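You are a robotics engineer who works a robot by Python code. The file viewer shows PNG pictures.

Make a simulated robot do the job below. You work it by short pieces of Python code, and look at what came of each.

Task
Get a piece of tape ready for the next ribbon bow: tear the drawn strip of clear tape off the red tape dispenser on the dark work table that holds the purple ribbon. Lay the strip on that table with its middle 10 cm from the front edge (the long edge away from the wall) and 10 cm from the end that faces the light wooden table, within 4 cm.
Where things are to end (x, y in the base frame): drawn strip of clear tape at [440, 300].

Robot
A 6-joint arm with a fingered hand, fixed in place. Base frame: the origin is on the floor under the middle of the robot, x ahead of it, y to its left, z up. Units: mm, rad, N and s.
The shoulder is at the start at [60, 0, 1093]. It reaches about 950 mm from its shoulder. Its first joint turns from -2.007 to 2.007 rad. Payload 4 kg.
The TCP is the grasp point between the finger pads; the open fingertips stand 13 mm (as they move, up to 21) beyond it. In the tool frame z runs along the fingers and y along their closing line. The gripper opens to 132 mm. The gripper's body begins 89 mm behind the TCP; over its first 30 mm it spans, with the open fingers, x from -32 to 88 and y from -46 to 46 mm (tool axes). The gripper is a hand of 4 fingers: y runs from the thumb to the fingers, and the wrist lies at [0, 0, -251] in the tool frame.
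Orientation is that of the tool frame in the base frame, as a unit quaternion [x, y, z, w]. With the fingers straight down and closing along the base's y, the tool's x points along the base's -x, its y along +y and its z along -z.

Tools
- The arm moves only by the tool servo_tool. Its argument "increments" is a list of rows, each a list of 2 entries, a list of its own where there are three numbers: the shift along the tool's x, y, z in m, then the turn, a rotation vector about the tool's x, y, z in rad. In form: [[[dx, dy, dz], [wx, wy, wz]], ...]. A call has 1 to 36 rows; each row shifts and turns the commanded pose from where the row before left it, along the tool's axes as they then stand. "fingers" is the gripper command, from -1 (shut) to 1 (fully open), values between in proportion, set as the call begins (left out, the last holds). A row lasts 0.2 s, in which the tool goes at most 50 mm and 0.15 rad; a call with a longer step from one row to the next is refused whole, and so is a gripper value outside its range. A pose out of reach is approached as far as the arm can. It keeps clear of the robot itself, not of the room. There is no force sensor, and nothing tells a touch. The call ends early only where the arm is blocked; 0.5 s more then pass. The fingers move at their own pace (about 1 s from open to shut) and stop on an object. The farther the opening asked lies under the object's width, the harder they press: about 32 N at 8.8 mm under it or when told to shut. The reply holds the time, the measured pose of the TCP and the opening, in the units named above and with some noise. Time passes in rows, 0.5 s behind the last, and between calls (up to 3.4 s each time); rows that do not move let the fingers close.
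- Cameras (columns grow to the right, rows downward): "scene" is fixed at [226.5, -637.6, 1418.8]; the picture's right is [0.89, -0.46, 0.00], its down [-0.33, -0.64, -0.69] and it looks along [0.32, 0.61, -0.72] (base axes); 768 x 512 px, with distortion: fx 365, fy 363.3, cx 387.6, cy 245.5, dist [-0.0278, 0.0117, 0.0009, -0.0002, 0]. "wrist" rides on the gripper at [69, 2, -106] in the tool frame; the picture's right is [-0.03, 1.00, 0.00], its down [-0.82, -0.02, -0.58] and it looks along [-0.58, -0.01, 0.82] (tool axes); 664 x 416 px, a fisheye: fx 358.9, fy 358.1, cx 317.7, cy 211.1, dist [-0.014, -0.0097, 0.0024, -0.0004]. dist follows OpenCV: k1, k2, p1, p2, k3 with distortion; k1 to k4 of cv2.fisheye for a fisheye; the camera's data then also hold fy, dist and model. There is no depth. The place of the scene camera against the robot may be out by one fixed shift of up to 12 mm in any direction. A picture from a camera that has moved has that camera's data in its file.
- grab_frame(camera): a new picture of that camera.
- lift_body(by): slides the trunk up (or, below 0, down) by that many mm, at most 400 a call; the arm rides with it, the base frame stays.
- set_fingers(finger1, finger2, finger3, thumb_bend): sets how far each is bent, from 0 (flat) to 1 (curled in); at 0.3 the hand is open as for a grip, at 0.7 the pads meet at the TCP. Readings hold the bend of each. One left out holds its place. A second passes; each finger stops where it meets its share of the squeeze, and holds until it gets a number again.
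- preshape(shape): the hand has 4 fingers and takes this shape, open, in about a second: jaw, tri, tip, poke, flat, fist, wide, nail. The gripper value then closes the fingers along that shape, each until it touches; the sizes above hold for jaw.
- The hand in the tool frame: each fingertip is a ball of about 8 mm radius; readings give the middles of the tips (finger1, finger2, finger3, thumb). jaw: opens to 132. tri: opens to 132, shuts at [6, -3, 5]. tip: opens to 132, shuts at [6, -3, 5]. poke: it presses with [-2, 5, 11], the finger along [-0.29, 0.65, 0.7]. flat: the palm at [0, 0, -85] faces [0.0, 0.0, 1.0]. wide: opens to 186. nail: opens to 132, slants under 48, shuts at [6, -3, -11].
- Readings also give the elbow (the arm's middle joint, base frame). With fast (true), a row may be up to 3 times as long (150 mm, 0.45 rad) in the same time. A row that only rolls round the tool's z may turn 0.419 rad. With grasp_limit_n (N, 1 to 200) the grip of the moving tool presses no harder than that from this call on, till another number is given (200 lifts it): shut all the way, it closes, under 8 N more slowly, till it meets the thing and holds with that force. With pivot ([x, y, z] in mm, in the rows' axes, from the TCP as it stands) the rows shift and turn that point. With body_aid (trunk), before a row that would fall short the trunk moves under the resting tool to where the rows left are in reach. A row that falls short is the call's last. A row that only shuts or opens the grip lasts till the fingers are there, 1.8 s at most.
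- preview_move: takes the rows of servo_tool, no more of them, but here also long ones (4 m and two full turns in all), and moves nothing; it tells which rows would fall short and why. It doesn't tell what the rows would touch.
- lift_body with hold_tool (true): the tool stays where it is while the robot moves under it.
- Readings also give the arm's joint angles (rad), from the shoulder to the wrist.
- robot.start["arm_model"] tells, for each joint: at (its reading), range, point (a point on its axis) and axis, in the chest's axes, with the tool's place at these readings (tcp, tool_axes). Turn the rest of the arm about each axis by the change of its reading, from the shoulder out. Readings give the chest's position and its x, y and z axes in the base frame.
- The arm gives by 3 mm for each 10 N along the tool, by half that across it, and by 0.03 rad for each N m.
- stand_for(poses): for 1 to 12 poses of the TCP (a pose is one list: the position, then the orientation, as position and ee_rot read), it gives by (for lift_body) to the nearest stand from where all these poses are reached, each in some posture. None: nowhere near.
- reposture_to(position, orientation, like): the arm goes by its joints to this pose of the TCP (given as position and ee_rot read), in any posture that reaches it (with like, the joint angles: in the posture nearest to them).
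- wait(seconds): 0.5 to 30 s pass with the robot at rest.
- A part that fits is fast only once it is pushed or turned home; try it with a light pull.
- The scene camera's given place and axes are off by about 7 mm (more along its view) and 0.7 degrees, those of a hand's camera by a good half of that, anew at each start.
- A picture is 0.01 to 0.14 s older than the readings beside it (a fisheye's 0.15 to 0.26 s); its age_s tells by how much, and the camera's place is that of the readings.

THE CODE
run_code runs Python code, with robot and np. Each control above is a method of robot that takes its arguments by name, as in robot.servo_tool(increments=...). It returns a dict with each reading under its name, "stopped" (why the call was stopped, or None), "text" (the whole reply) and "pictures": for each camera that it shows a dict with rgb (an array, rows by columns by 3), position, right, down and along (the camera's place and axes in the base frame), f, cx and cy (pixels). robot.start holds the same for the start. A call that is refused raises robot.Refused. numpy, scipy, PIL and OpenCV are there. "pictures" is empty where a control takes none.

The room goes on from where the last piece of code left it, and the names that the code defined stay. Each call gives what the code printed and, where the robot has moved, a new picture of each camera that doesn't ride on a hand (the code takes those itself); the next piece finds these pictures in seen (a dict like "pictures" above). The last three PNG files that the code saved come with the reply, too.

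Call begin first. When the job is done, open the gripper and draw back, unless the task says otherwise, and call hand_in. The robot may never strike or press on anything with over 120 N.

Request:
begin()

```text
The code runs in /workdir/runs/start0.
time: 0.0
position: [300.3, 317.5, 984.9]
ee_rot: [0.0, 1.0, 0.0, 0.0]
width: 131.7
shape: jaw
bend: [0.3, 0.3, 0.3, 0.3]
fingertips: [[17.9, 74.0, 5.2], [-17.2, 74.3, 4.9], [-18.4, -74.8, 5.1], [18.4, -74.0, 4.6]]
joint angles: [-0.923, 0.374, 0.0, 2.07, 0.0, 0.696, -0.646]
elbow: [169.1, 142.8, 1443.3]
trunk travel left (down, up): [-800.0, 190.0]
chest position: [-1.4, -0.2, 1092.7]
chest axes: [[1.0, -0.0002, 0.0], [0.0002, 1.0, 0.0], [0.0, 0.0, 1.0]]
at 0 s; pictures: scene
```

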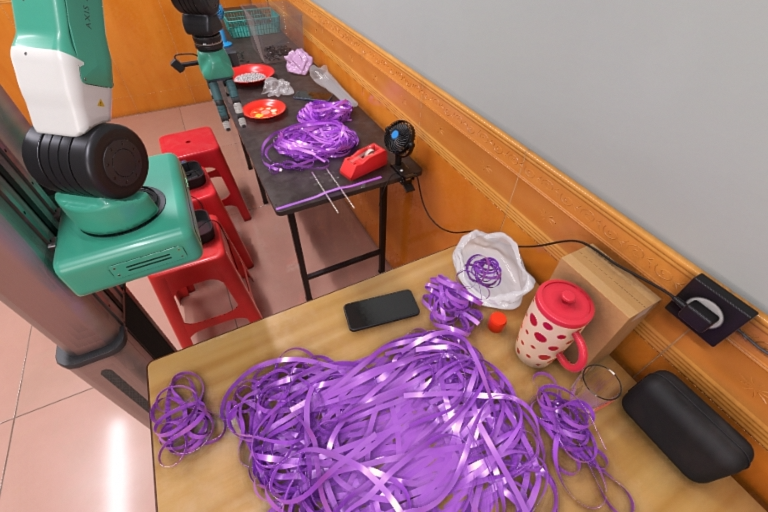

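```python
from PIL import Image
import cv2, json
print({k:v for k,v in robot.start.items() if k not in ('pictures',)})
s=robot.grab_frame(camera='scene')
p=s['pictures']['scene']
print({k:v for k,v in p.items() if k!='rgb'})
im=Image.fromarray(p['rgb'])
im.crop((240,80,440,230)).resize((1200,900),Image.LANCZOS).save('scene_zoom.png')
w=robot.grab_frame(camera='wrist')
pw=w['pictures']['wrist']
print({k:v for k,v in pw.items() if k!='rgb'})
Image.fromarray(pw['rgb']).resize((1328,832),Image.LANCZOS).save('wrist.png')
```

```text
{'stopped': None, 'text': 'time: 0.0\nposition: [300.3, 317.5, 984.9]\nee_rot: [0.0, 1.0, 0.0, 0.0]\nwidth: 131.7\nshape: jaw\nbend: [0.3, 0.3, 0.3, 0.3]\nfingertips: [[17.9, 74.0, 5.2], [-17.2, 74.3, 4.9], [-18.4, -74.8, 5.1], [18.4, -74.0, 4.6]]\njoint angles: [-0.923, 0.374, 0.0, 2.07, 0.0, 0.696, -0.646]\nelbow: [169.1, 142.8, 1443.3]\ntrunk travel left (down, up): [-800.0, 190.0]\nchest position: [-1.4, -0.2, 1092.7]\nchest axes: [[1.0, -0.0002, 0.0], [0.0002, 1.0, 0.0], [0.0, 0.0, 1.0]]', 'time': 0.0, 'position': [300.3, 317.5, 984.9], 'ee_rot': [0.0, 1.0, 0.0, 0.0], 'width': 131.7, 'shape': 'jaw', 'bend': [0.3, 0.3, 0.3, 0.3], 'fingertips': [[17.9, 74.0, 5.2], [-17.2, 74.3, 4.9], [-18.4, -74.8, 5.1], [18.4, -74.0, 4.6]], 'joint angles': [-0.923, 0.374, 0.0, 2.07, 0.0, 0.696, -0.646], 'elbow': [169.1, 142.8, 1443.3], 'trunk travel left (down, up)': [-800.0, 190.0], 'chest position': [-1.4, -0.2, 1092.7], 'chest axes': [[1.0, -0.0002, 0.0], [0.0002, 1.0, 0.0], [0.0, 0.0, 1.0]], 'arm_model': {'at': [-0.92398, 0.37402, 0.0, 2.07048, 0.0, 0.69691, -0.64647], 'range': [[-1.95477, 1.95477], [-0.31416, 2.70526], [0.0, 0.0], [0.03491, 2.56563], [-2.86234, 2.86234], [-2.00713, 2.00713], [-3.00197, 3.00197]], 'point': [[60.0, 0.0, -100.0], [60.0, 0.0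, 0.0], [85.8, 34.1, 108.9], [166.8, 141.4, 349.3], [221.1, 213.4, 299.5], [300.1, 317.9, 143.0], [300.1, 317.9, 73.0]], 'axis': [[0.0, 0.0, -1.0], [-0.7981, 0.6026, 0.0], [0.0, 0.0, 0.0], [-0.7981, 0.6026, 0.0], [0.3868, 0.5122, -0.7668], [-0.7981, 0.6026, 0.0], [0.0, -0.0001, -1.0]], 'slides': [False, False, False, False, False, False, False], 'tcp': [300.1, 317.9, -108.3], 'tool_axes': [[-1.0, 0.0002, 0.0], [0.0002, 1.0, -0.0001], [0.0, -0.0001, -1.0]]}}
{'position': array([ 226.5, -637.6, 1418.8]), 'right': array([ 0.886 , -0.4637,  0.    ]), 'down': array([-0.3341, -0.6384, -0.6934]), 'along': array([ 0.3215,  0.6143, -0.7206]), 'f': 365.0, 'cx': 387.6, 'cy': 245.5, 'fy': 363.3, 'dist': array([-0.0278,  0.0117,  0.0009, -0.0002,  0.    ]), 'model': 'radial', 'age_s': 0.1}
{'position': array([ 230.3,  320. , 1090.2]), 'right': array([ 0.0252,  0.9997, -0.    ]), 'down': array([ 0.816 , -0.0205,  0.5777]), 'along': array([ 0.5776, -0.0146, -0.8162]), 'f': 358.9, 'cx': 317.7, 'cy': 211.1, 'fy': 358.1, 'dist': array([-0.014 , -0.0097,  0.0024, -0.0004]), 'model': 'fisheye', 'age_s': 0.173}
at 0 s; pictures: scene_zoom.png, wrist.png
```

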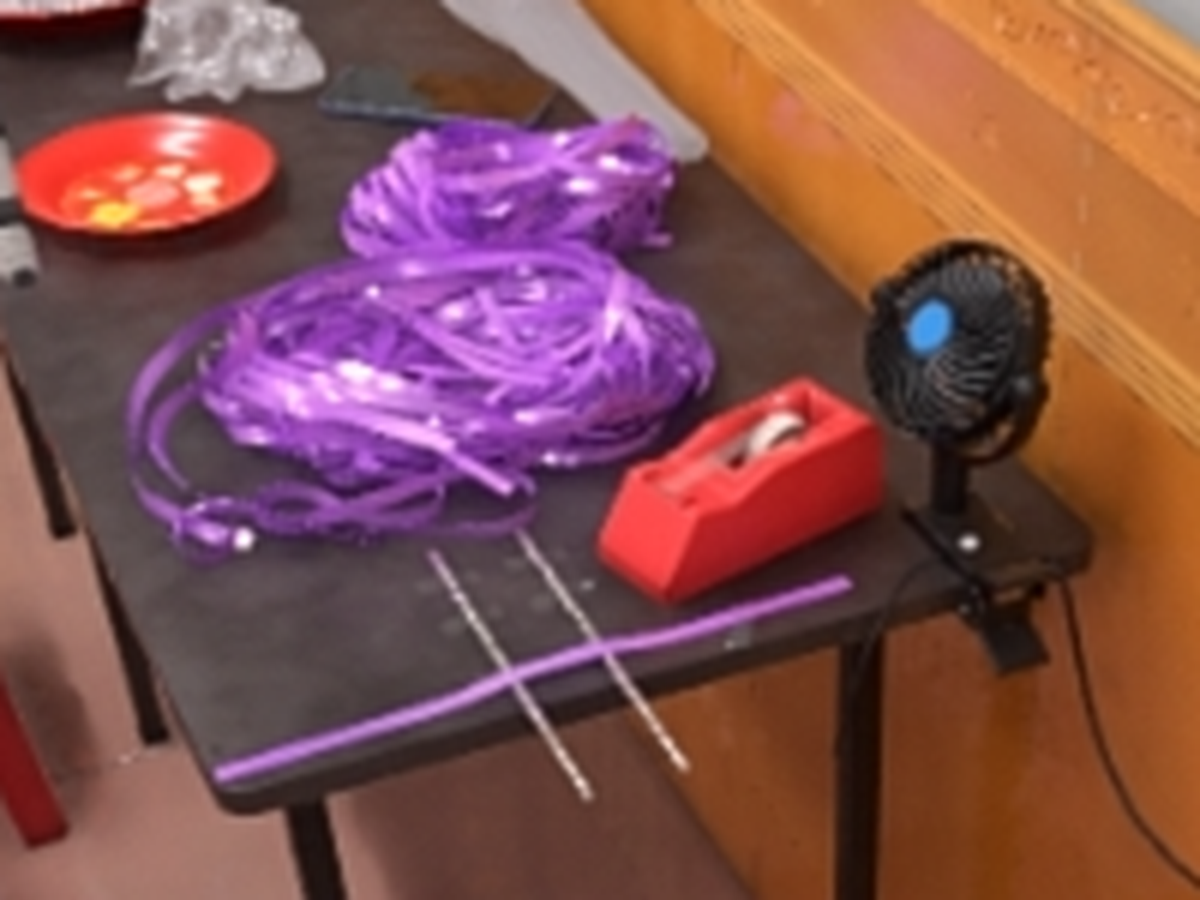

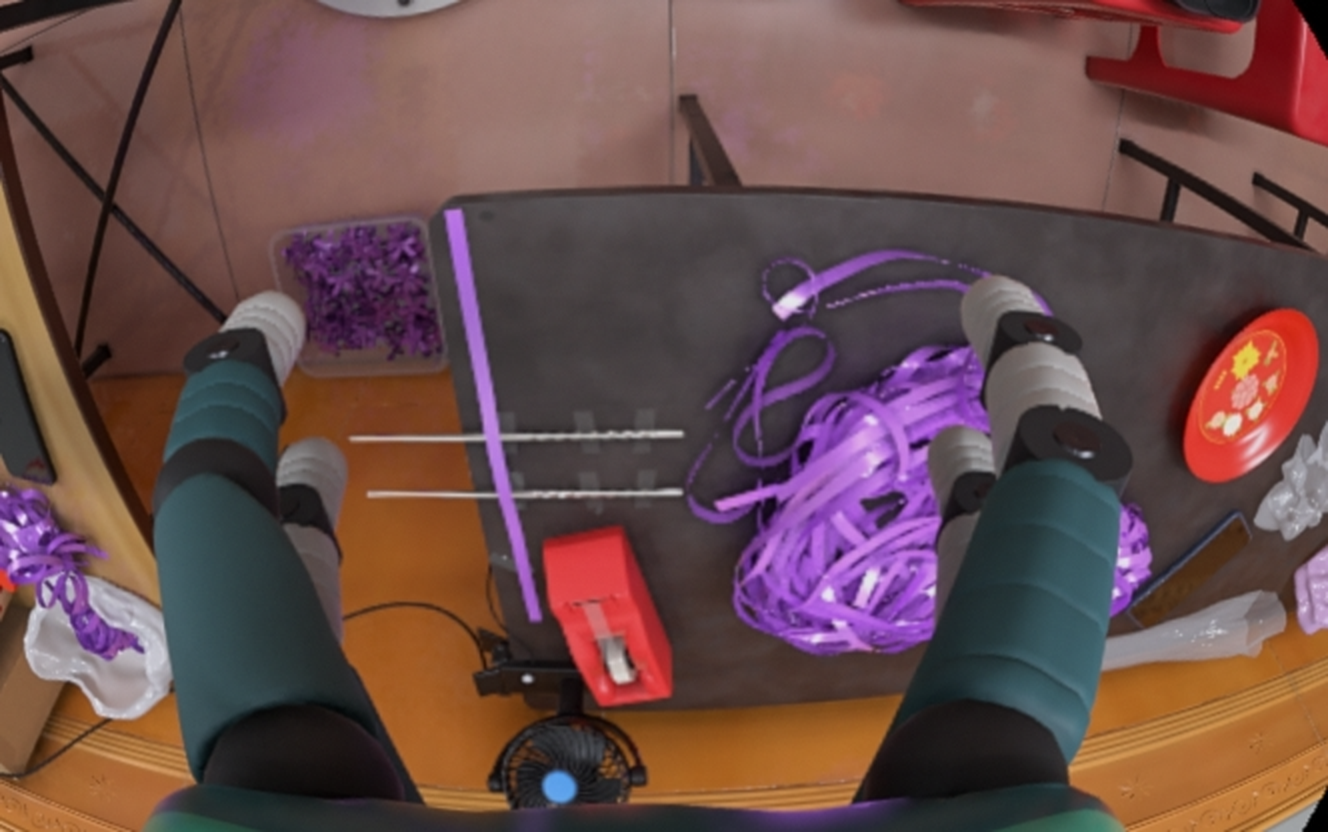

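```python
from scipy.spatial.transform import Rotation as Rot
def ray(p,u,v):
    K=np.array([[p['f'],0,p['cx']],[0,p['fy'],p['cy']],[0,0,1]],float)
    pt=np.array([[[u,v]]],float)
    if p['model']=='fisheye':
        n=cv2.fisheye.undistortPoints(pt,K,np.array(p['dist'],float))[0,0]
    else:
        n=cv2.undistortPoints(pt,K,np.array(p['dist'],float))[0,0]
    d=n[0]*np.array(p['right'])+n[1]*np.array(p['down'])+np.array(p['along'])
    return np.array(p['position'],float),d/np.linalg.norm(d)
def proj(p,X):
    X=np.atleast_2d(np.array(X,float))-np.array(p['position'])
    c=np.stack([X@p['right'],X@p['down'],X@p['along']],1)
    K=np.array([[p['f'],0,p['cx']],[0,p['fy'],p['cy']],[0,0,1]],float)
    if p['model']=='fisheye':
        r,_=cv2.fisheye.projectPoints(c[None],np.zeros(3),np.zeros(3),K,np.array(p['dist'],float))
    else:
        r,_=cv2.projectPoints(c,np.zeros(3),np.zeros(3),K,np.array(p['dist'],float))
    return r.reshape(-1,2)
def onz(p,u,v,z):
    o,d=ray(p,u,v); return o+d*(z-o[2])/d[2]
def tri(*obs):
    A=np.zeros((3,3));b=np.zeros(3);R=[]
    for p,u,v in obs:
        o,d=ray(p,u,v);M=np.eye(3)-np.outer(d,d);A+=M;b+=M@o;R.append((o,M))
    X=np.linalg.solve(A,b)
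    return X.round(1),[round(float(np.linalg.norm(M@(X-o))),1) for o,M in R]
S0=p;W0=pw
def sz(u,v): return (S0,240+u/6-0.5+1/12,80+v/6-0.5+1/12)
def wz(u,v): return (W0,u/2-0.25,v/2-0.25)
print('ribbon end near',tri(sz(220,777),wz(453,211)))
print('ribbon end far',tri(sz(850,581),wz(535,620)))
print('rod1 ends',tri(sz(590,798),wz(350,438)),tri(sz(432,553),wz(683,433)))
print('rod2 ends',tri(sz(686,768),wz(368,494)),tri(sz(521,533),wz(683,492)))
print('disp front bottom',tri(sz(668,603),wz(544,541)),tri(sz(598,548),wz(621,526)))
print('disp front top',tri(sz(697,513),wz(553,606)),tri(sz(632,466),wz(630,594)))
print('disp back top',tri(sz(882,428),wz(600,705)),tri(sz(806,378),wz(671,697)))
Image.fromarray(W0['rgb']).crop((240,240,380,380)).resize((980,980),Image.LANCZOS).save('w.png')
```

```text
ribbon end near (array([327.1, 222.4, 741.4]), [13.2, 13.2])
ribbon end far (array([660. , 229.8, 737.1]), [4.8, 4.8])
rod1 ends (array([475. , 129.7, 738.9]), [9.4, 9.4]) (array([469.5, 339.5, 751.1]), [7.4, 7.4])
rod2 ends (array([523.6, 129.6, 738.3]), [8.6, 8.6]) (array([518.8, 340.4, 747.3]), [6.7, 6.7])
disp front bottom (array([564.2, 248.2, 744.2]), [6.0, 6.0]) (array([546.6, 301.2, 750.6]), [4.7, 4.7])
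disp front top (array([585.7, 256.1, 786.3]), [3.9, 3.9]) (array([571. , 306.8, 789.6]), [3.4, 3.4])
disp back top (array([704.1, 279.6, 789.3]), [3.3, 3.3]) (array([685.1, 333.7, 795.8]), [2.5, 2.5])
at 0 s; pictures: w.png
```

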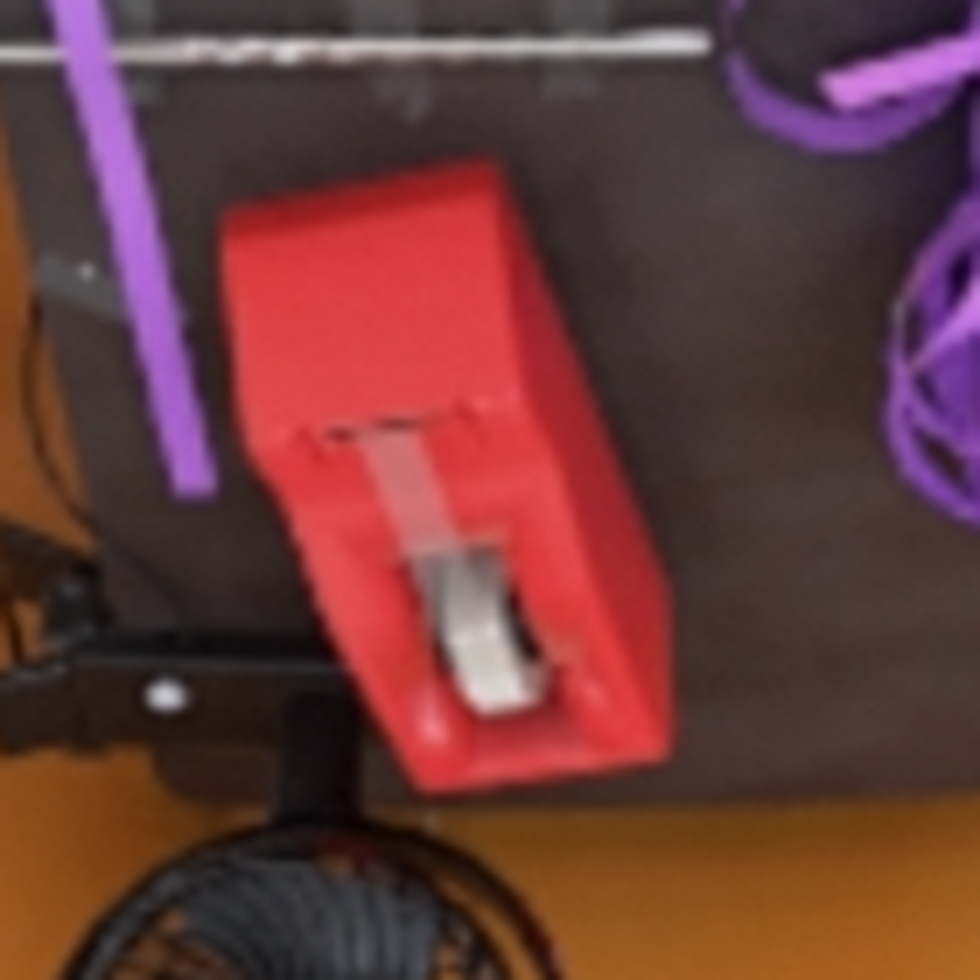

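```python
last=robot.start
def pose(r=None):
    r=r or last
    return np.array(r['position'],float),Rot.from_quat(r['ee_rot'])
cmdP,cmdR=pose(); cmdR=Rot.from_quat([0,1,0,0])
def rows_to(P0,R0,P1,R1,step=30,astep=0.12,n=None):
    dv=(R0.inv()*R1).as_rotvec()
    if n is None: n=int(max(1,np.ceil(np.linalg.norm(P1-P0)/step),np.ceil(np.linalg.norm(dv)/astep)))
    rows=[];R=R0
    for i in range(n):
        d=R.inv().apply((P1-P0)/n)/1000
        rows.append([d.tolist(),(dv/n).tolist()])
        R=R*Rot.from_rotvec(dv/n)
    return rows
def show(r):
    print('t',r.get('time'),'pos',r['position'],'rot',r['ee_rot'],'w',r['width'],'stopped',r['stopped'])
def move(P=None,R=None,step=30,astep=0.12,verbose=True,**kw):
    global cmdP,cmdR,last
    P=cmdP.copy() if P is None else np.array(P,float)
    R=cmdR if R is None else R
    rows=rows_to(cmdP,cmdR,P,R,step,astep)
    for i in range(0,len(rows),36):
        last=robot.servo_tool(increments=rows[i:i+36],**kw)
        if last['stopped']:
            print('STOPPED',last['text']); cmdP,cmdR=pose(); return last
    cmdP,cmdR=P,R
    if verbose:
        show(last)
        p_,r_=pose(); print('   err',(p_-P).round(1),((R.inv()*r_).as_rotvec()).round(4))
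    return last
W=[W0]
def wgrab(name=None,crop=None,scale=2):
    g=robot.grab_frame(camera='wrist'); p=g['pictures']['wrist']; p['tcp']=pose(g) if 'position' in g else pose(); p['tips']=g.get('fingertips',last['fingertips'])
    W.append(p)
    if name: save(p,name,crop,scale)
    print('W index',len(W)-1)
    return p
def save(p,name,crop=None,scale=2):
    im=Image.fromarray(p['rgb'])
    if crop: im=im.crop(crop)
    im.resize((int(im.width*scale),int(im.height*scale)),Image.LANCZOS).save(name)
DOWN=Rot.from_quat([0,1,0,0])
move([520,290,930],DOWN)
print(last['text'])
wgrab('a.png')
move([560,290,870],DOWN)
wgrab('b.png')
```

```text
t 2.2 pos [519.9, 290.1, 931.5] rot [0.0, 1.0, 0.0, -0.001] w 131.7 stopped None
   err [-0.1  0.1  1.5] [0.    0.002 0.   ]
time: 2.2
position: [519.9, 290.1, 931.5]
ee_rot: [0.0, 1.0, 0.0, -0.001]
width: 131.7
shape: jaw
bend: [0.3, 0.3, 0.3, 0.3]
fingertips: [[17.9, 74.0, 5.2], [-17.2, 74.3, 4.9], [-18.4, -74.8, 5.1], [18.4, -74.0, 4.6]]
joint angles: [-0.562, 0.754, 0.0, 1.534, 0.0, 0.855, -1.009]
elbow: [312.2, 155.0, 1350.8]
joints allow a turn about the tool's z of: [4.014, -1.92]
trunk travel left (down, up): [-800.0, 190.0]
chest position: [-1.4, -0.2, 1092.7]
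chest axes: [[1.0, 0.0, 0.0], [0.0, 1.0, 0.0], [0.0, 0.0, 1.0]]
W index 1
t 3.3 pos [559.3, 287.3, 869.5] rot [0.0, 1.0, 0.0, -0.001] w 131.7 stopped None
   err [-0.7 -2.7 -0.5] [0.    0.002 0.   ]
W index 2
at 3 s; pictures: scene, a.png, b.png
```

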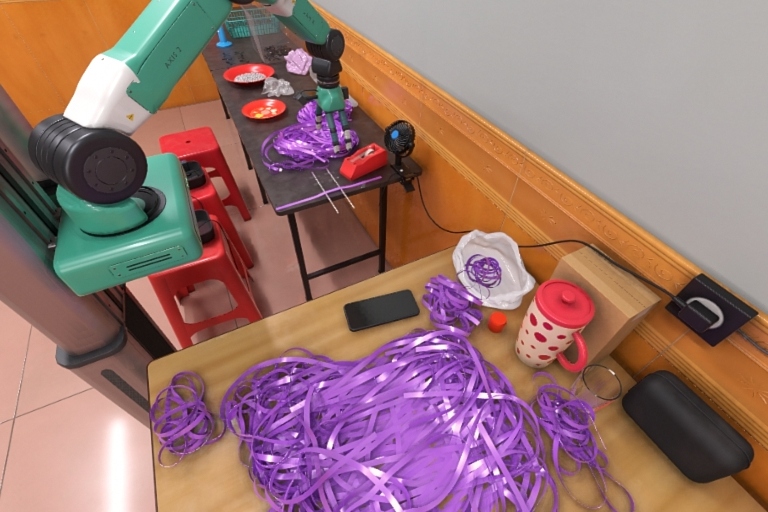

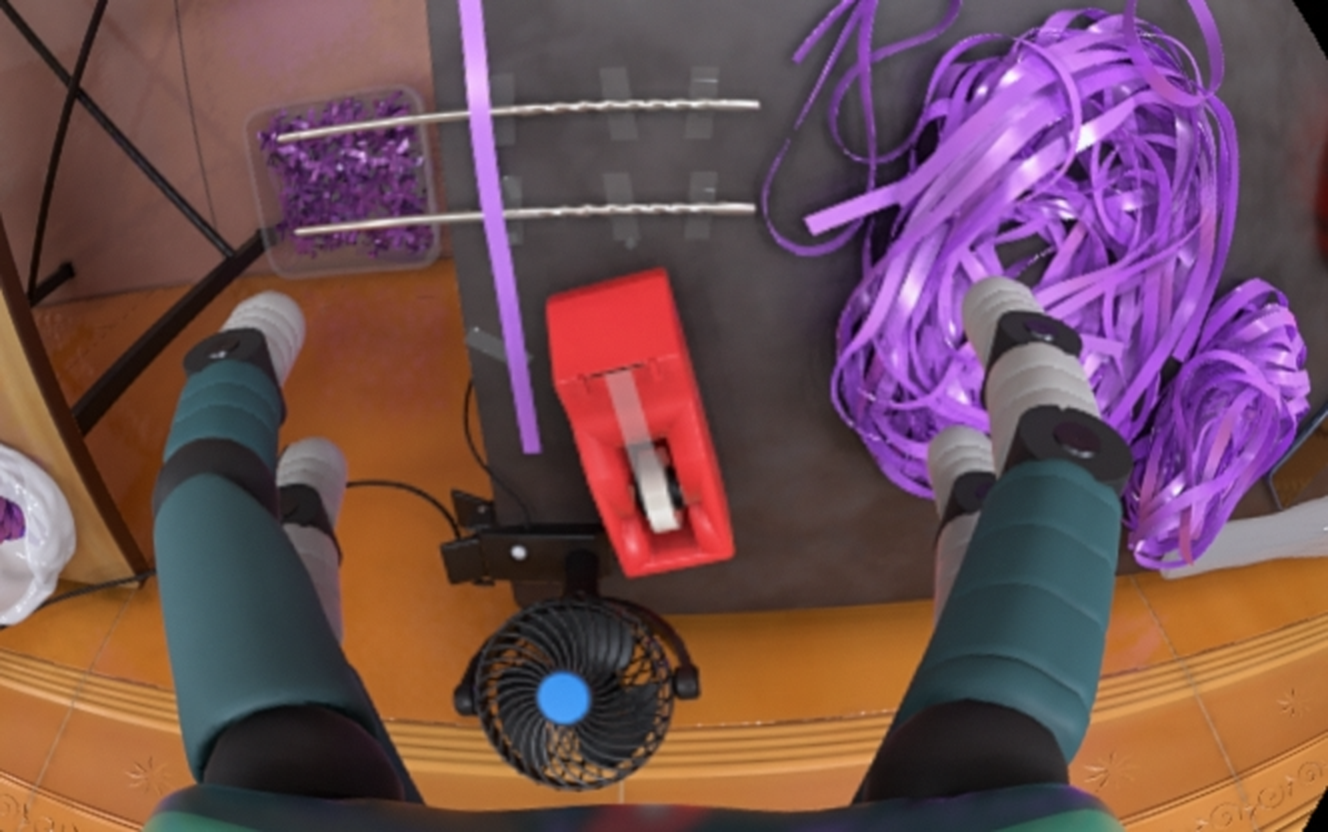

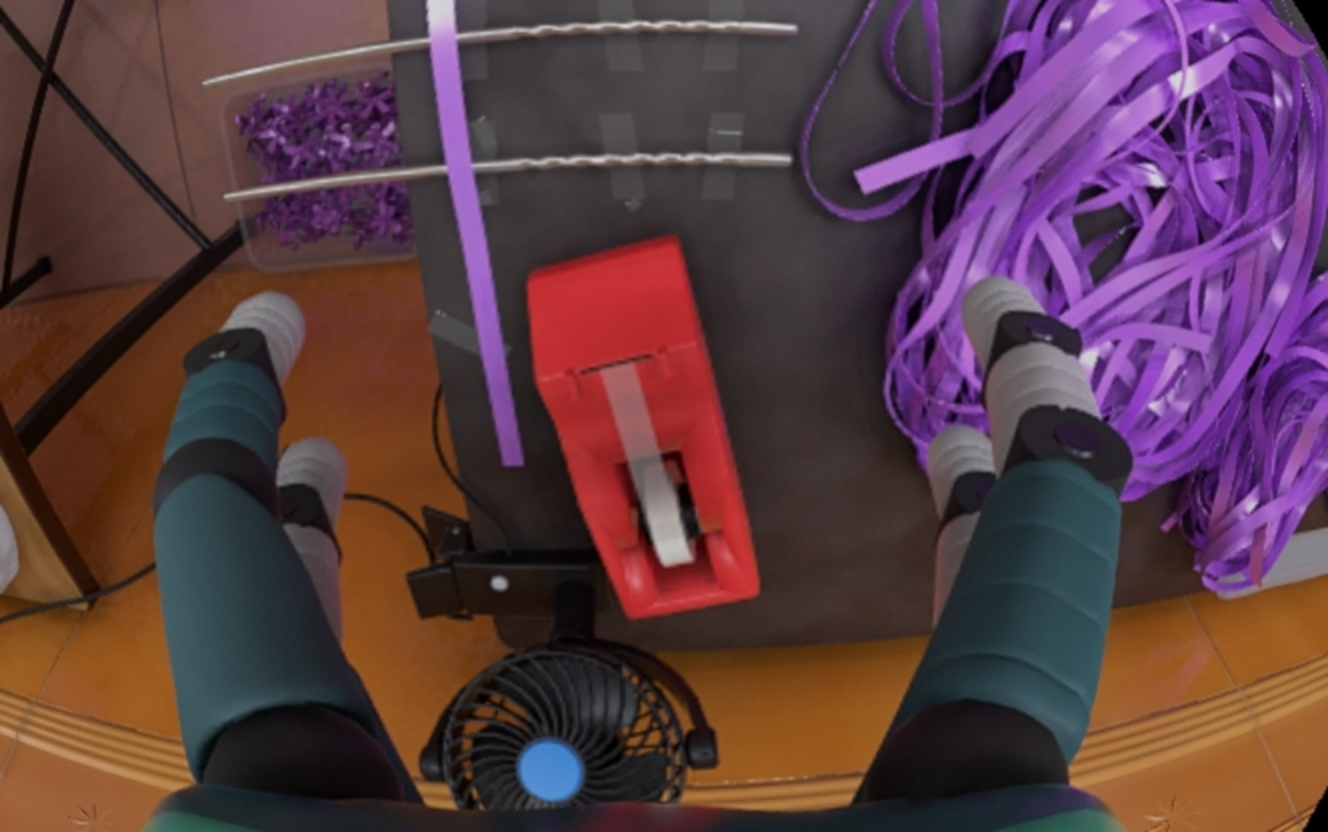

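```python
save(W[2],'a.png',(250,105,400,320),5)
g=robot.grab_frame(camera='scene'); S1=g['pictures']['scene']
save(S1,'b.png',(325,130,405,190),14)
print(g['text'])
```

```text
taken
at 3 s; pictures: a.png, b.png
```

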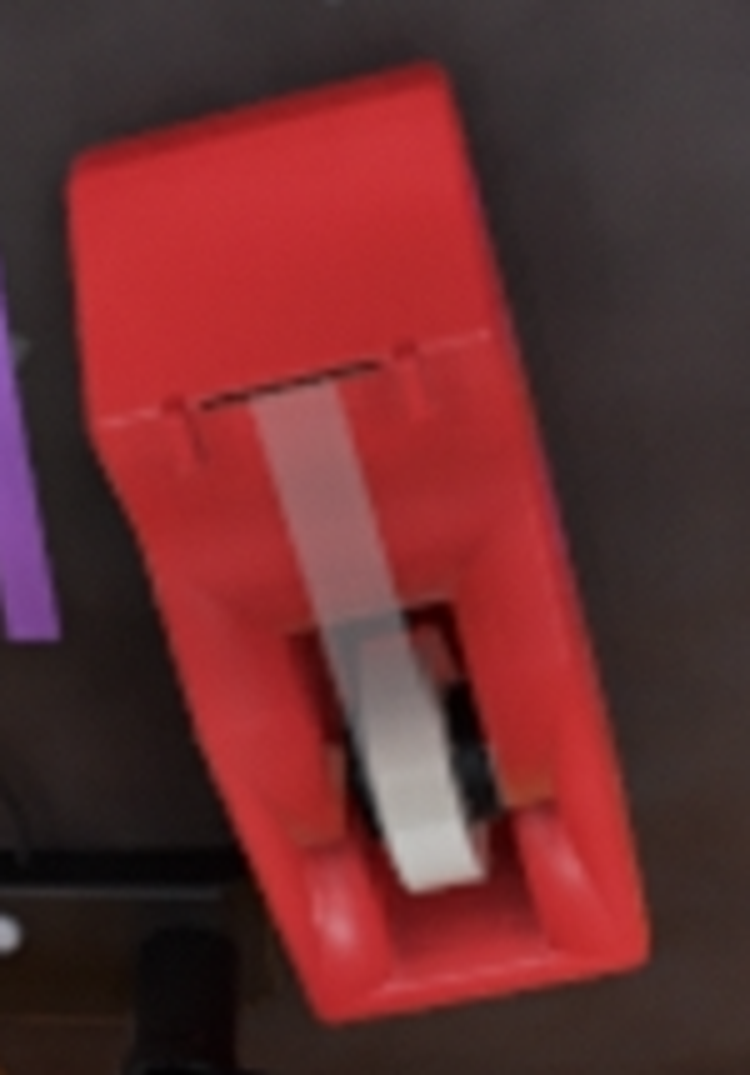

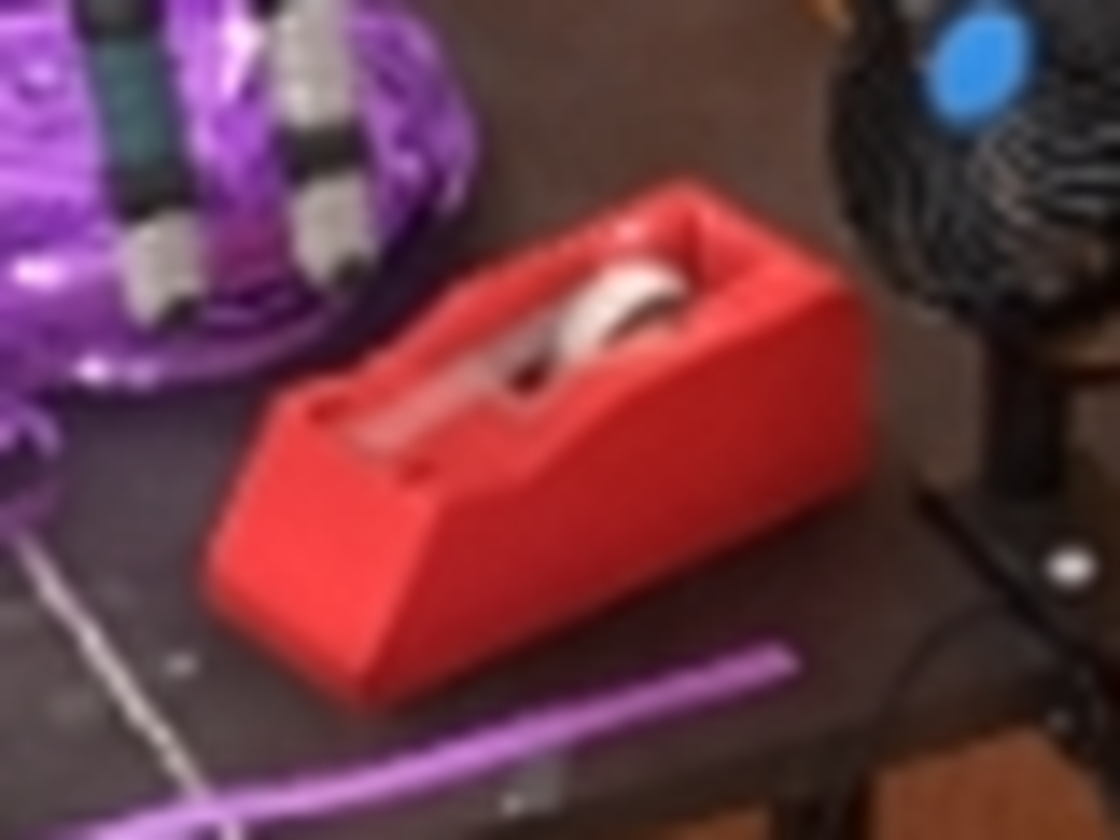

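```python
def h(i,u,v,crop=(0,0),s=2): return (W[i],crop[0]+(u+0.5)/s-0.5,crop[1]+(v+0.5)/s-0.5)
print('fan hub',tri(h(0,559,787),h(1,563,698),h(2,551,769)), tri(h(2,551,769),sz(929,324)))
print('fan clip dot',tri(h(0,527,679),h(1,519,552),h(2,499,583)))
print('fan pivot R',tri(h(0,640,776),h(1,687,682),h(2,704,748)))
print('tape front L',tri(h(0,583,604),h(1,605,375),h(2,601,370)))
print('tape front R',tri(h(0,598,601),h(1,630,370),h(2,634,362)))
print('rib end',tri(h(0,535,620),h(1,532,452),h(2,513,465)))
print('rod2',tri(h(0,683,492),h(1,755,208),h(2,791,159)),tri(h(0,368,494),h(1,296,232),h(2,224,197)))
print('rod1',tri(h(0,683,433),h(1,759,105),h(2,797,30)),tri(h(0,350,438),h(1,279,139),h(2,204,82)))
for (u,v) in [(480,700),(670,700),(570,598),(570,790)]:
    pass
print('fan top', [onz(W[1],u/2,v/2,z).round() for u,v,z in [(570,790,920),(570,790,900),(570,598,810)]])
print('scene fan top',tri(sz(975,240),h(1,575,790)))
```

```text
fan hub (array([760.5, 247.6, 838.3]), [1.8, 1.4, 0.5]) (array([717.2, 254.1, 858.2]), [1.7, 1.7])
fan clip dot (array([768.3, 210.6, 725.3]), [2.0, 1.8, 0.3])
fan pivot R (array([760.1, 310.9, 828.6]), [1.2, 1.0, 0.3])
tape front L (array([618.1, 274.1, 762.2]), [1.1, 1.0, 0.3])
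tape front R (array([615.7, 285.3, 761.7]), [1.6, 1.2, 0.7])
rib end (array([701.4, 225.1, 709.5]), [2.0, 1.5, 0.5])
rod2 (array([555.1, 345.3, 715.9]), [1.0, 0.9, 0.3]) (array([555. , 116.6, 714.8]), [0.6, 1.1, 0.7])
rod1 (array([505.5, 345.3, 714.9]), [1.8, 1.1, 0.7]) (array([504.7, 116.4, 713.6]), [1.2, 1.5, 1.1])
fan top [array([700., 263., 920.]), array([743., 258., 900.]), array([715., 255., 810.])]
scene fan top (array([745.6, 258.8, 895.9]), [2.2, 2.2])
at 3 s; pictures: none, as the robot has not moved
```

```python
def RZ(a): return Rot.from_euler('z',a,degrees=True)
def tool(yaw=0,tilt=0,roll=0):
    # yaw about world z; tilt>0 : fingers point forward (along heading)
    return RZ(yaw)*Rot.from_euler('y',-tilt,degrees=True)*Rot.from_euler('x',roll,degrees=True)*DOWN
def settle(n=2,**kw):
    global last
    last=robot.servo_tool(increments=[[[0,0,0],[0,0,0]]]*n,**kw); return last
move([570,250,880],tool(50)); settle(); show(last); wgrab('a.png')
move([570,330,880],tool(-50)); settle(); show(last); wgrab('b.png')
move([590,290,880],tool(0,-20)); settle(); show(last); wgrab('c.png')
```

```text
t 5.2 pos [571.9, 250.7, 880.4] rot [-0.424, 0.906, 0.002, 0.0] w 131.7 stopped None
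   err [1.9 0.7 0.4] [-0.0036 -0.0017 -0.0028]
t 5.7 pos [572.0, 250.7, 880.3] rot [-0.423, 0.906, 0.002, 0.0] w 131.7 stopped None
W index 3
t 9.2 pos [570.1, 331.8, 879.8] rot [0.424, 0.906, -0.001, -0.001] w 131.7 stopped None
   err [ 0.1  1.8 -0.2] [0.0027 0.001  0.0028]
t 9.7 pos [570.4, 330.2, 879.7] rot [0.422, 0.906, -0.001, -0.001] w 131.7 stopped None
W index 4
t 11.9 pos [589.8, 293.0, 880.0] rot [0.001, 0.985, 0.0, -0.174] w 131.7 stopped None
   err [-0.2  3.   0. ] [-0.0003  0.0006  0.002 ]
t 12.3 pos [590.1, 293.1, 879.9] rot [0.002, 0.985, 0.0, -0.174] w 131.7 stopped None
W index 5
at 12 s; pictures: scene, a.png, b.png, c.png
```

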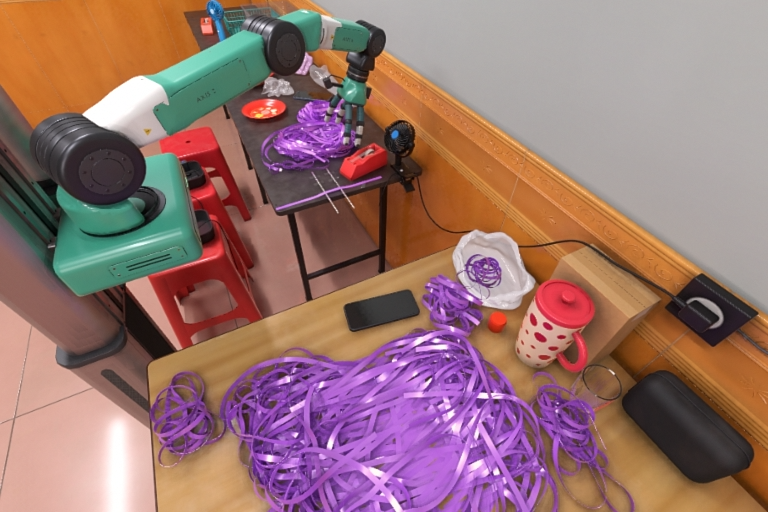

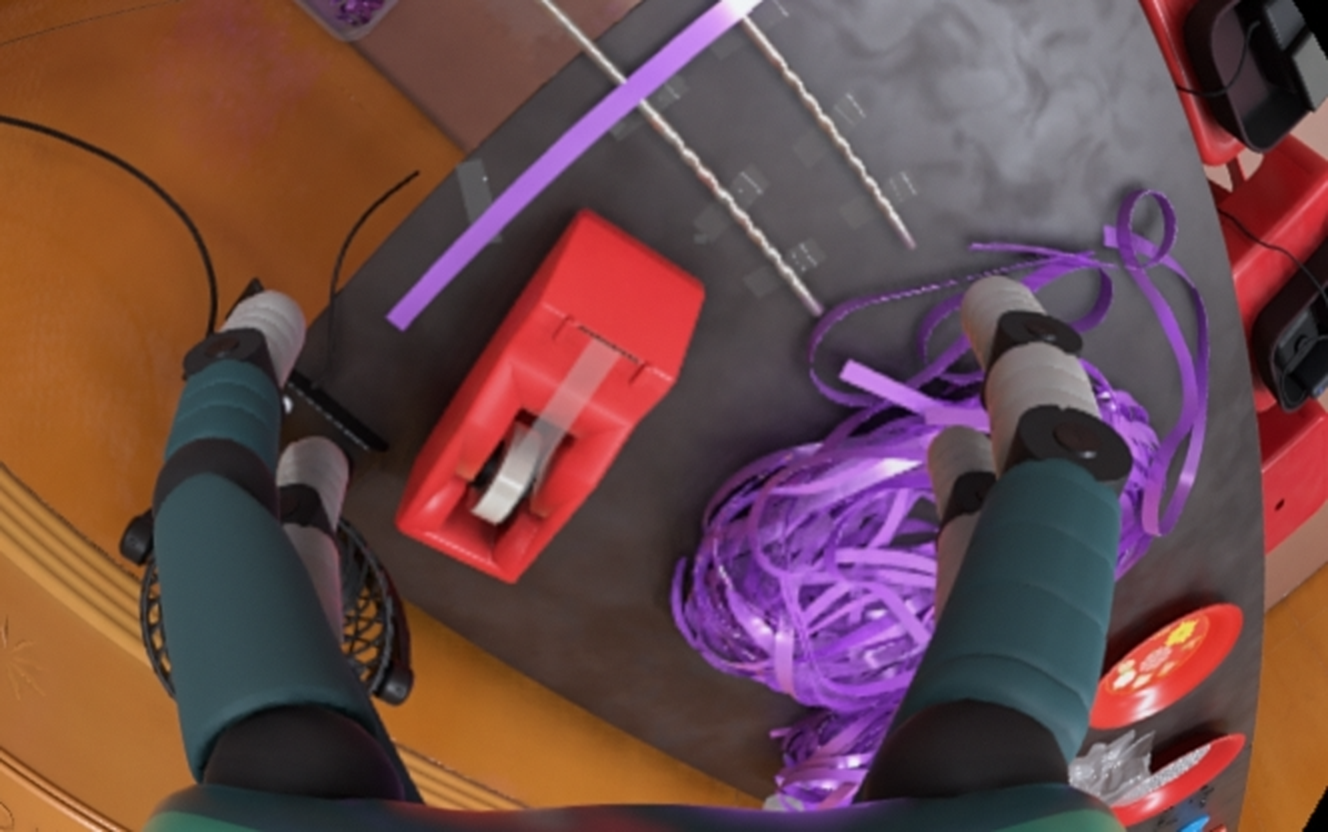

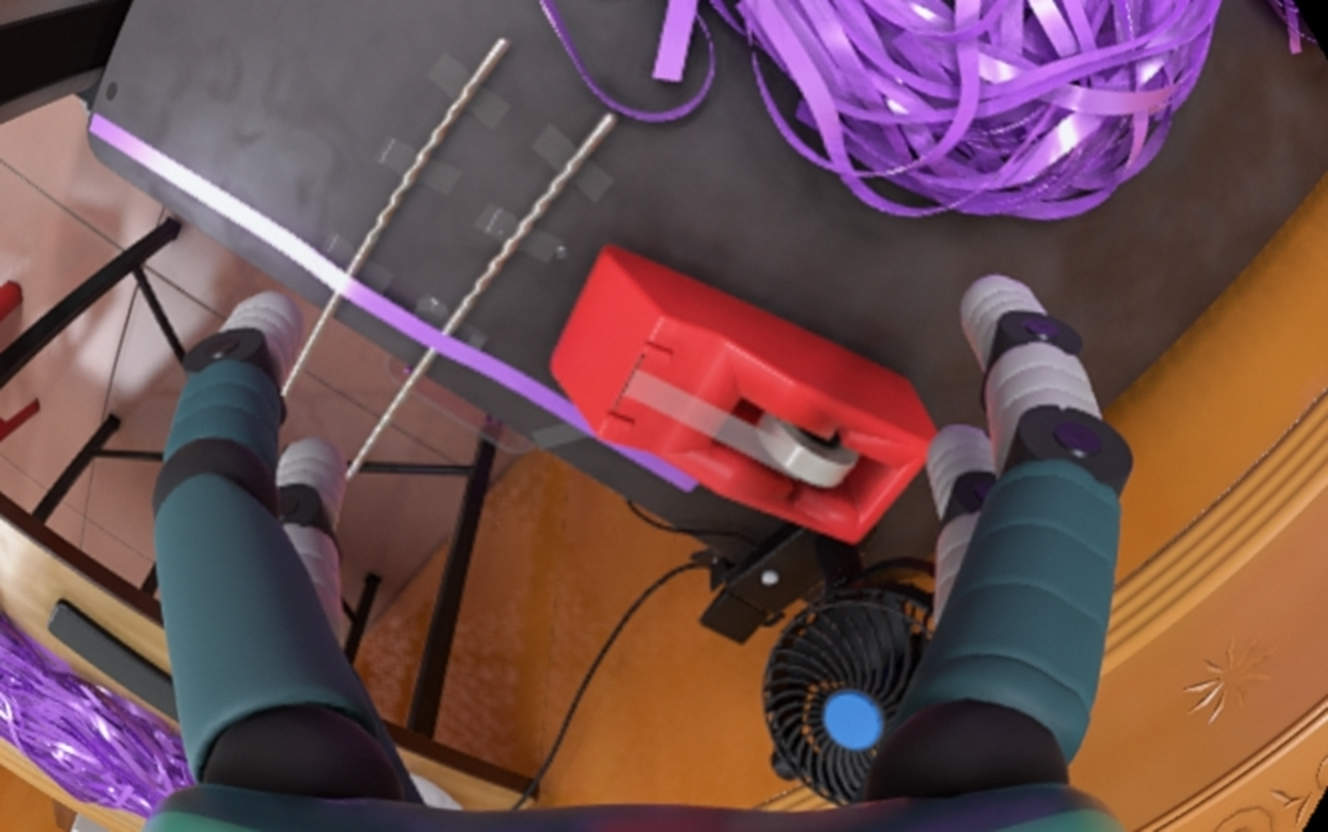

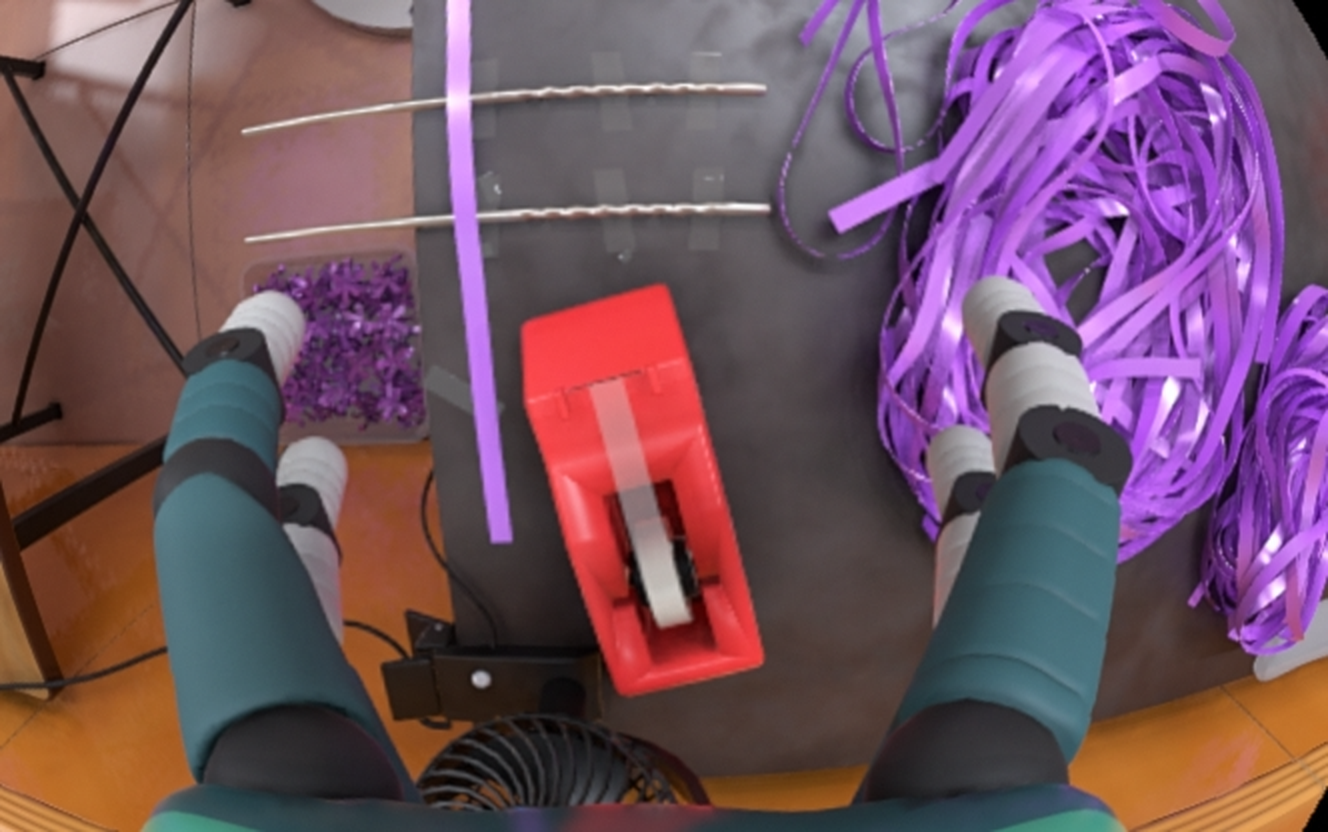

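```python
from scipy.optimize import least_squares
OBS={
'rod2i':{0:(683,492),1:(755,208),2:(791,159),3:(820,313),4:(613,117),5:(770,208)},
'rod1i':{0:(683,433),1:(759,105),2:(797,30),3:(912,246),4:(505,40),5:(766,90)},
'rod1o':{0:(350,438),1:(279,139),2:(204,82),5:(242,132)},
'rod2o':{0:(368,494),1:(296,232),2:(224,197),5:(245,240)},
'rib':{0:(535,620),1:(532,452),2:(513,465),3:(396,325),5:(502,542)},
'dot':{0:(527,679),1:(519,552),2:(499,583),4:(770,577),5:(481,679)},
'hub':{0:(559,787),1:(563,698),2:(551,769),4:(852,719)},
'tfL':{1:(605,375),2:(601,370),3:(592,339),4:(622,395),5:(589,385)},
'tfR':{1:(630,370),2:(634,362),3:(620,355),4:(636,369),5:(622,377)},
'loose':{0:(717,505),1:(809,227),2:(859,183),3:(844,369),4:(666,79),5:(834,221)},
'ribn':{0:(453,211),4:(92,123)},
}
for k,o in OBS.items(): print(k,tri(*[h(i,*uv) for i,uv in o.items()]))
def corr(p,x):
    q=dict(p); Rc=np.stack([p['right'],p['down'],p['along']],1)
    q['position']=np.array(p['position'])+Rc@x[:3]
    Rn=Rc@Rot.from_rotvec(x[3:6]).as_matrix()
    q['right'],q['down'],q['along']=Rn[:,0],Rn[:,1],Rn[:,2]
    return q
def BA():
    names=list(OBS)
    X0=np.array([tri(*[h(i,*uv) for i,uv in OBS[k].items()])[0] for k in names])
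    def f(z):
        r=[z[:3]/4*0.6,z[3:6]/0.007*0.6]
        Q={}
        for j,k in enumerate(names):
            for i,uv in OBS[k].items():
                if i not in Q: Q[i]=corr(W[i],z)
                r.append(proj(Q[i],z[6+3*j:9+3*j])[0]-np.array(h(i,*uv)[1:]))
        return np.concatenate(r)
    s=least_squares(f,np.r_[np.zeros(6),X0.ravel()],loss='soft_l1',x_scale=np.r_[1,1,1,.003,.003,.003,np.ones(X0.size)])
    print('x',s.x[:6].round(4),'rms',np.sqrt(np.mean(s.fun[6:]**2)))
    C=np.linalg.inv(s.jac.T@s.jac); print('sd',(np.sqrt(np.diag(C))[:6]*0.6).round(4))
    for j,k in enumerate(names): print(k,s.x[6+3*j:9+3*j].round(1))
    return s.x[:6]
HE=BA()
from PIL import ImageDraw
def overlay(p,pts,name,crop=None,scale=2,rad=None,cols=None):
    im=Image.fromarray(p['rgb']); c=crop or (0,0,im.width,im.height)
    im=im.crop(c); im=im.resize((int(im.width*scale),int(im.height*scale)),Image.LANCZOS); d=ImageDraw.Draw(im)
    for j,X in enumerate(pts):
        u,v=(proj(p,X)[0]-np.array(c[:2])+0.5)*scale-0.5
        r=3 if rad is None else rad*p['f']/np.linalg.norm(np.array(X)-p['position'])*scale
        d.ellipse((u-r,v-r,u+r,v+r),outline=(cols[j] if cols else (0,255,0)))
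    im.save(name)
P_,R_=W[5]['tcp']
overlay(corr(W[5],HE),[P_+R_.apply(t) for t in W[5]['tips']],'a.png',rad=8)
```

```text
rod2i (array([551.2, 343.1, 725.6]), [3.8, 1.8, 1.2, 2.5, 3.9, 1.2])
rod1i (array([503.3, 343.4, 723.7]), [4.0, 1.9, 1.8, 2.8, 4.5, 1.5])
rod1o (array([503.2, 118.4, 716.8]), [1.7, 2.3, 0.4, 1.6])
rod2o (array([552.7, 119.1, 718.7]), [1.4, 1.9, 0.7, 1.7])
rib (array([689.1, 229.3, 723.5]), [4.4, 1.6, 0.7, 3.1, 0.3])
dot (array([750., 215., 740.]), [2.9, 2.9, 1.3, 2.6, 1.3])
hub (array([737.2, 250.9, 850.1]), [1.8, 3.1, 0.7, 2.2])
tfL (array([608.8, 275. , 777.5]), [1.1, 0.5, 1.7, 2.8, 0.9])
tfR (array([606.4, 285.7, 777.1]), [1.2, 0.4, 1.4, 2.9, 1.1])
loose (array([556.4, 366.4, 734.7]), [4.3, 2.3, 1.6, 2.9, 3.8, 0.9])
ribn (array([348.7, 214.9, 719.4]), [1.9, 1.9])
x [ 1.81870e+00 -1.62960e+00 -1.37637e+01  2.50000e-03  1.30000e-03
 -7.00000e-03] rms 0.7754863378754728
sd [0.7997 0.7738 1.2537 0.002  0.0023 0.0034]
rod2i [545.5 347.  723.8]
rod1i [495.5 346.7 723.2]
rod1o [495.9 117.9 724.2]
rod2o [546.2 118.4 725.5]
rib [691.4 228.5 719.6]
dot [756.9 214.6 736.2]
hub [744.9 252.5 850.7]
tfL [608.4 275.7 771.4]
tfR [605.9 287.3 770.5]
loose [550.7 371.4 733.6]
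ribn [340.3 216.5 724.1]
at 12 s; pictures: a.png
```

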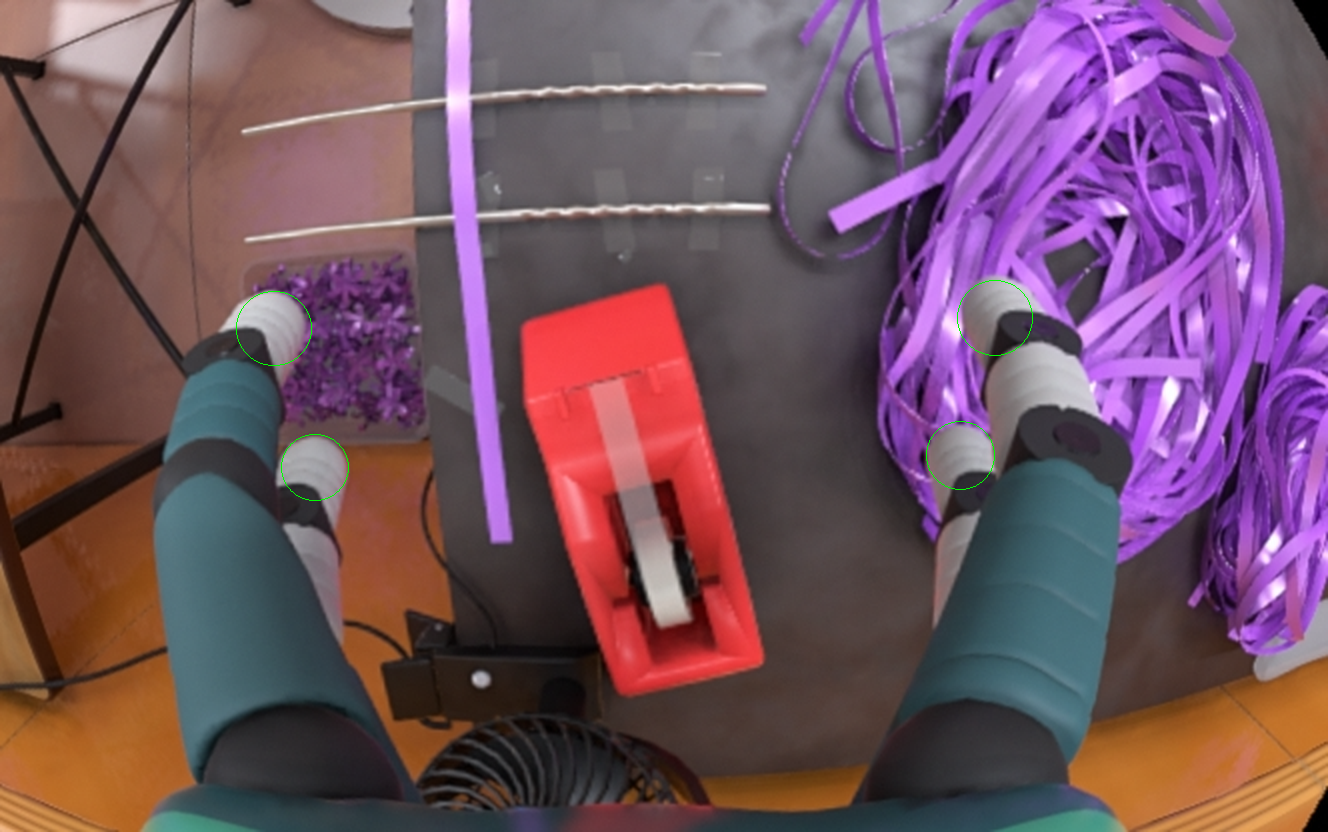

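```python
save(W[3],'a.png',(190,95,360,300),5)
save(W[4],'b.png',(265,115,475,280),5)
save(W[5],'c.png',(250,135,390,355),5)
```

```text
at 12 s; pictures: a.png, b.png, c.png
```

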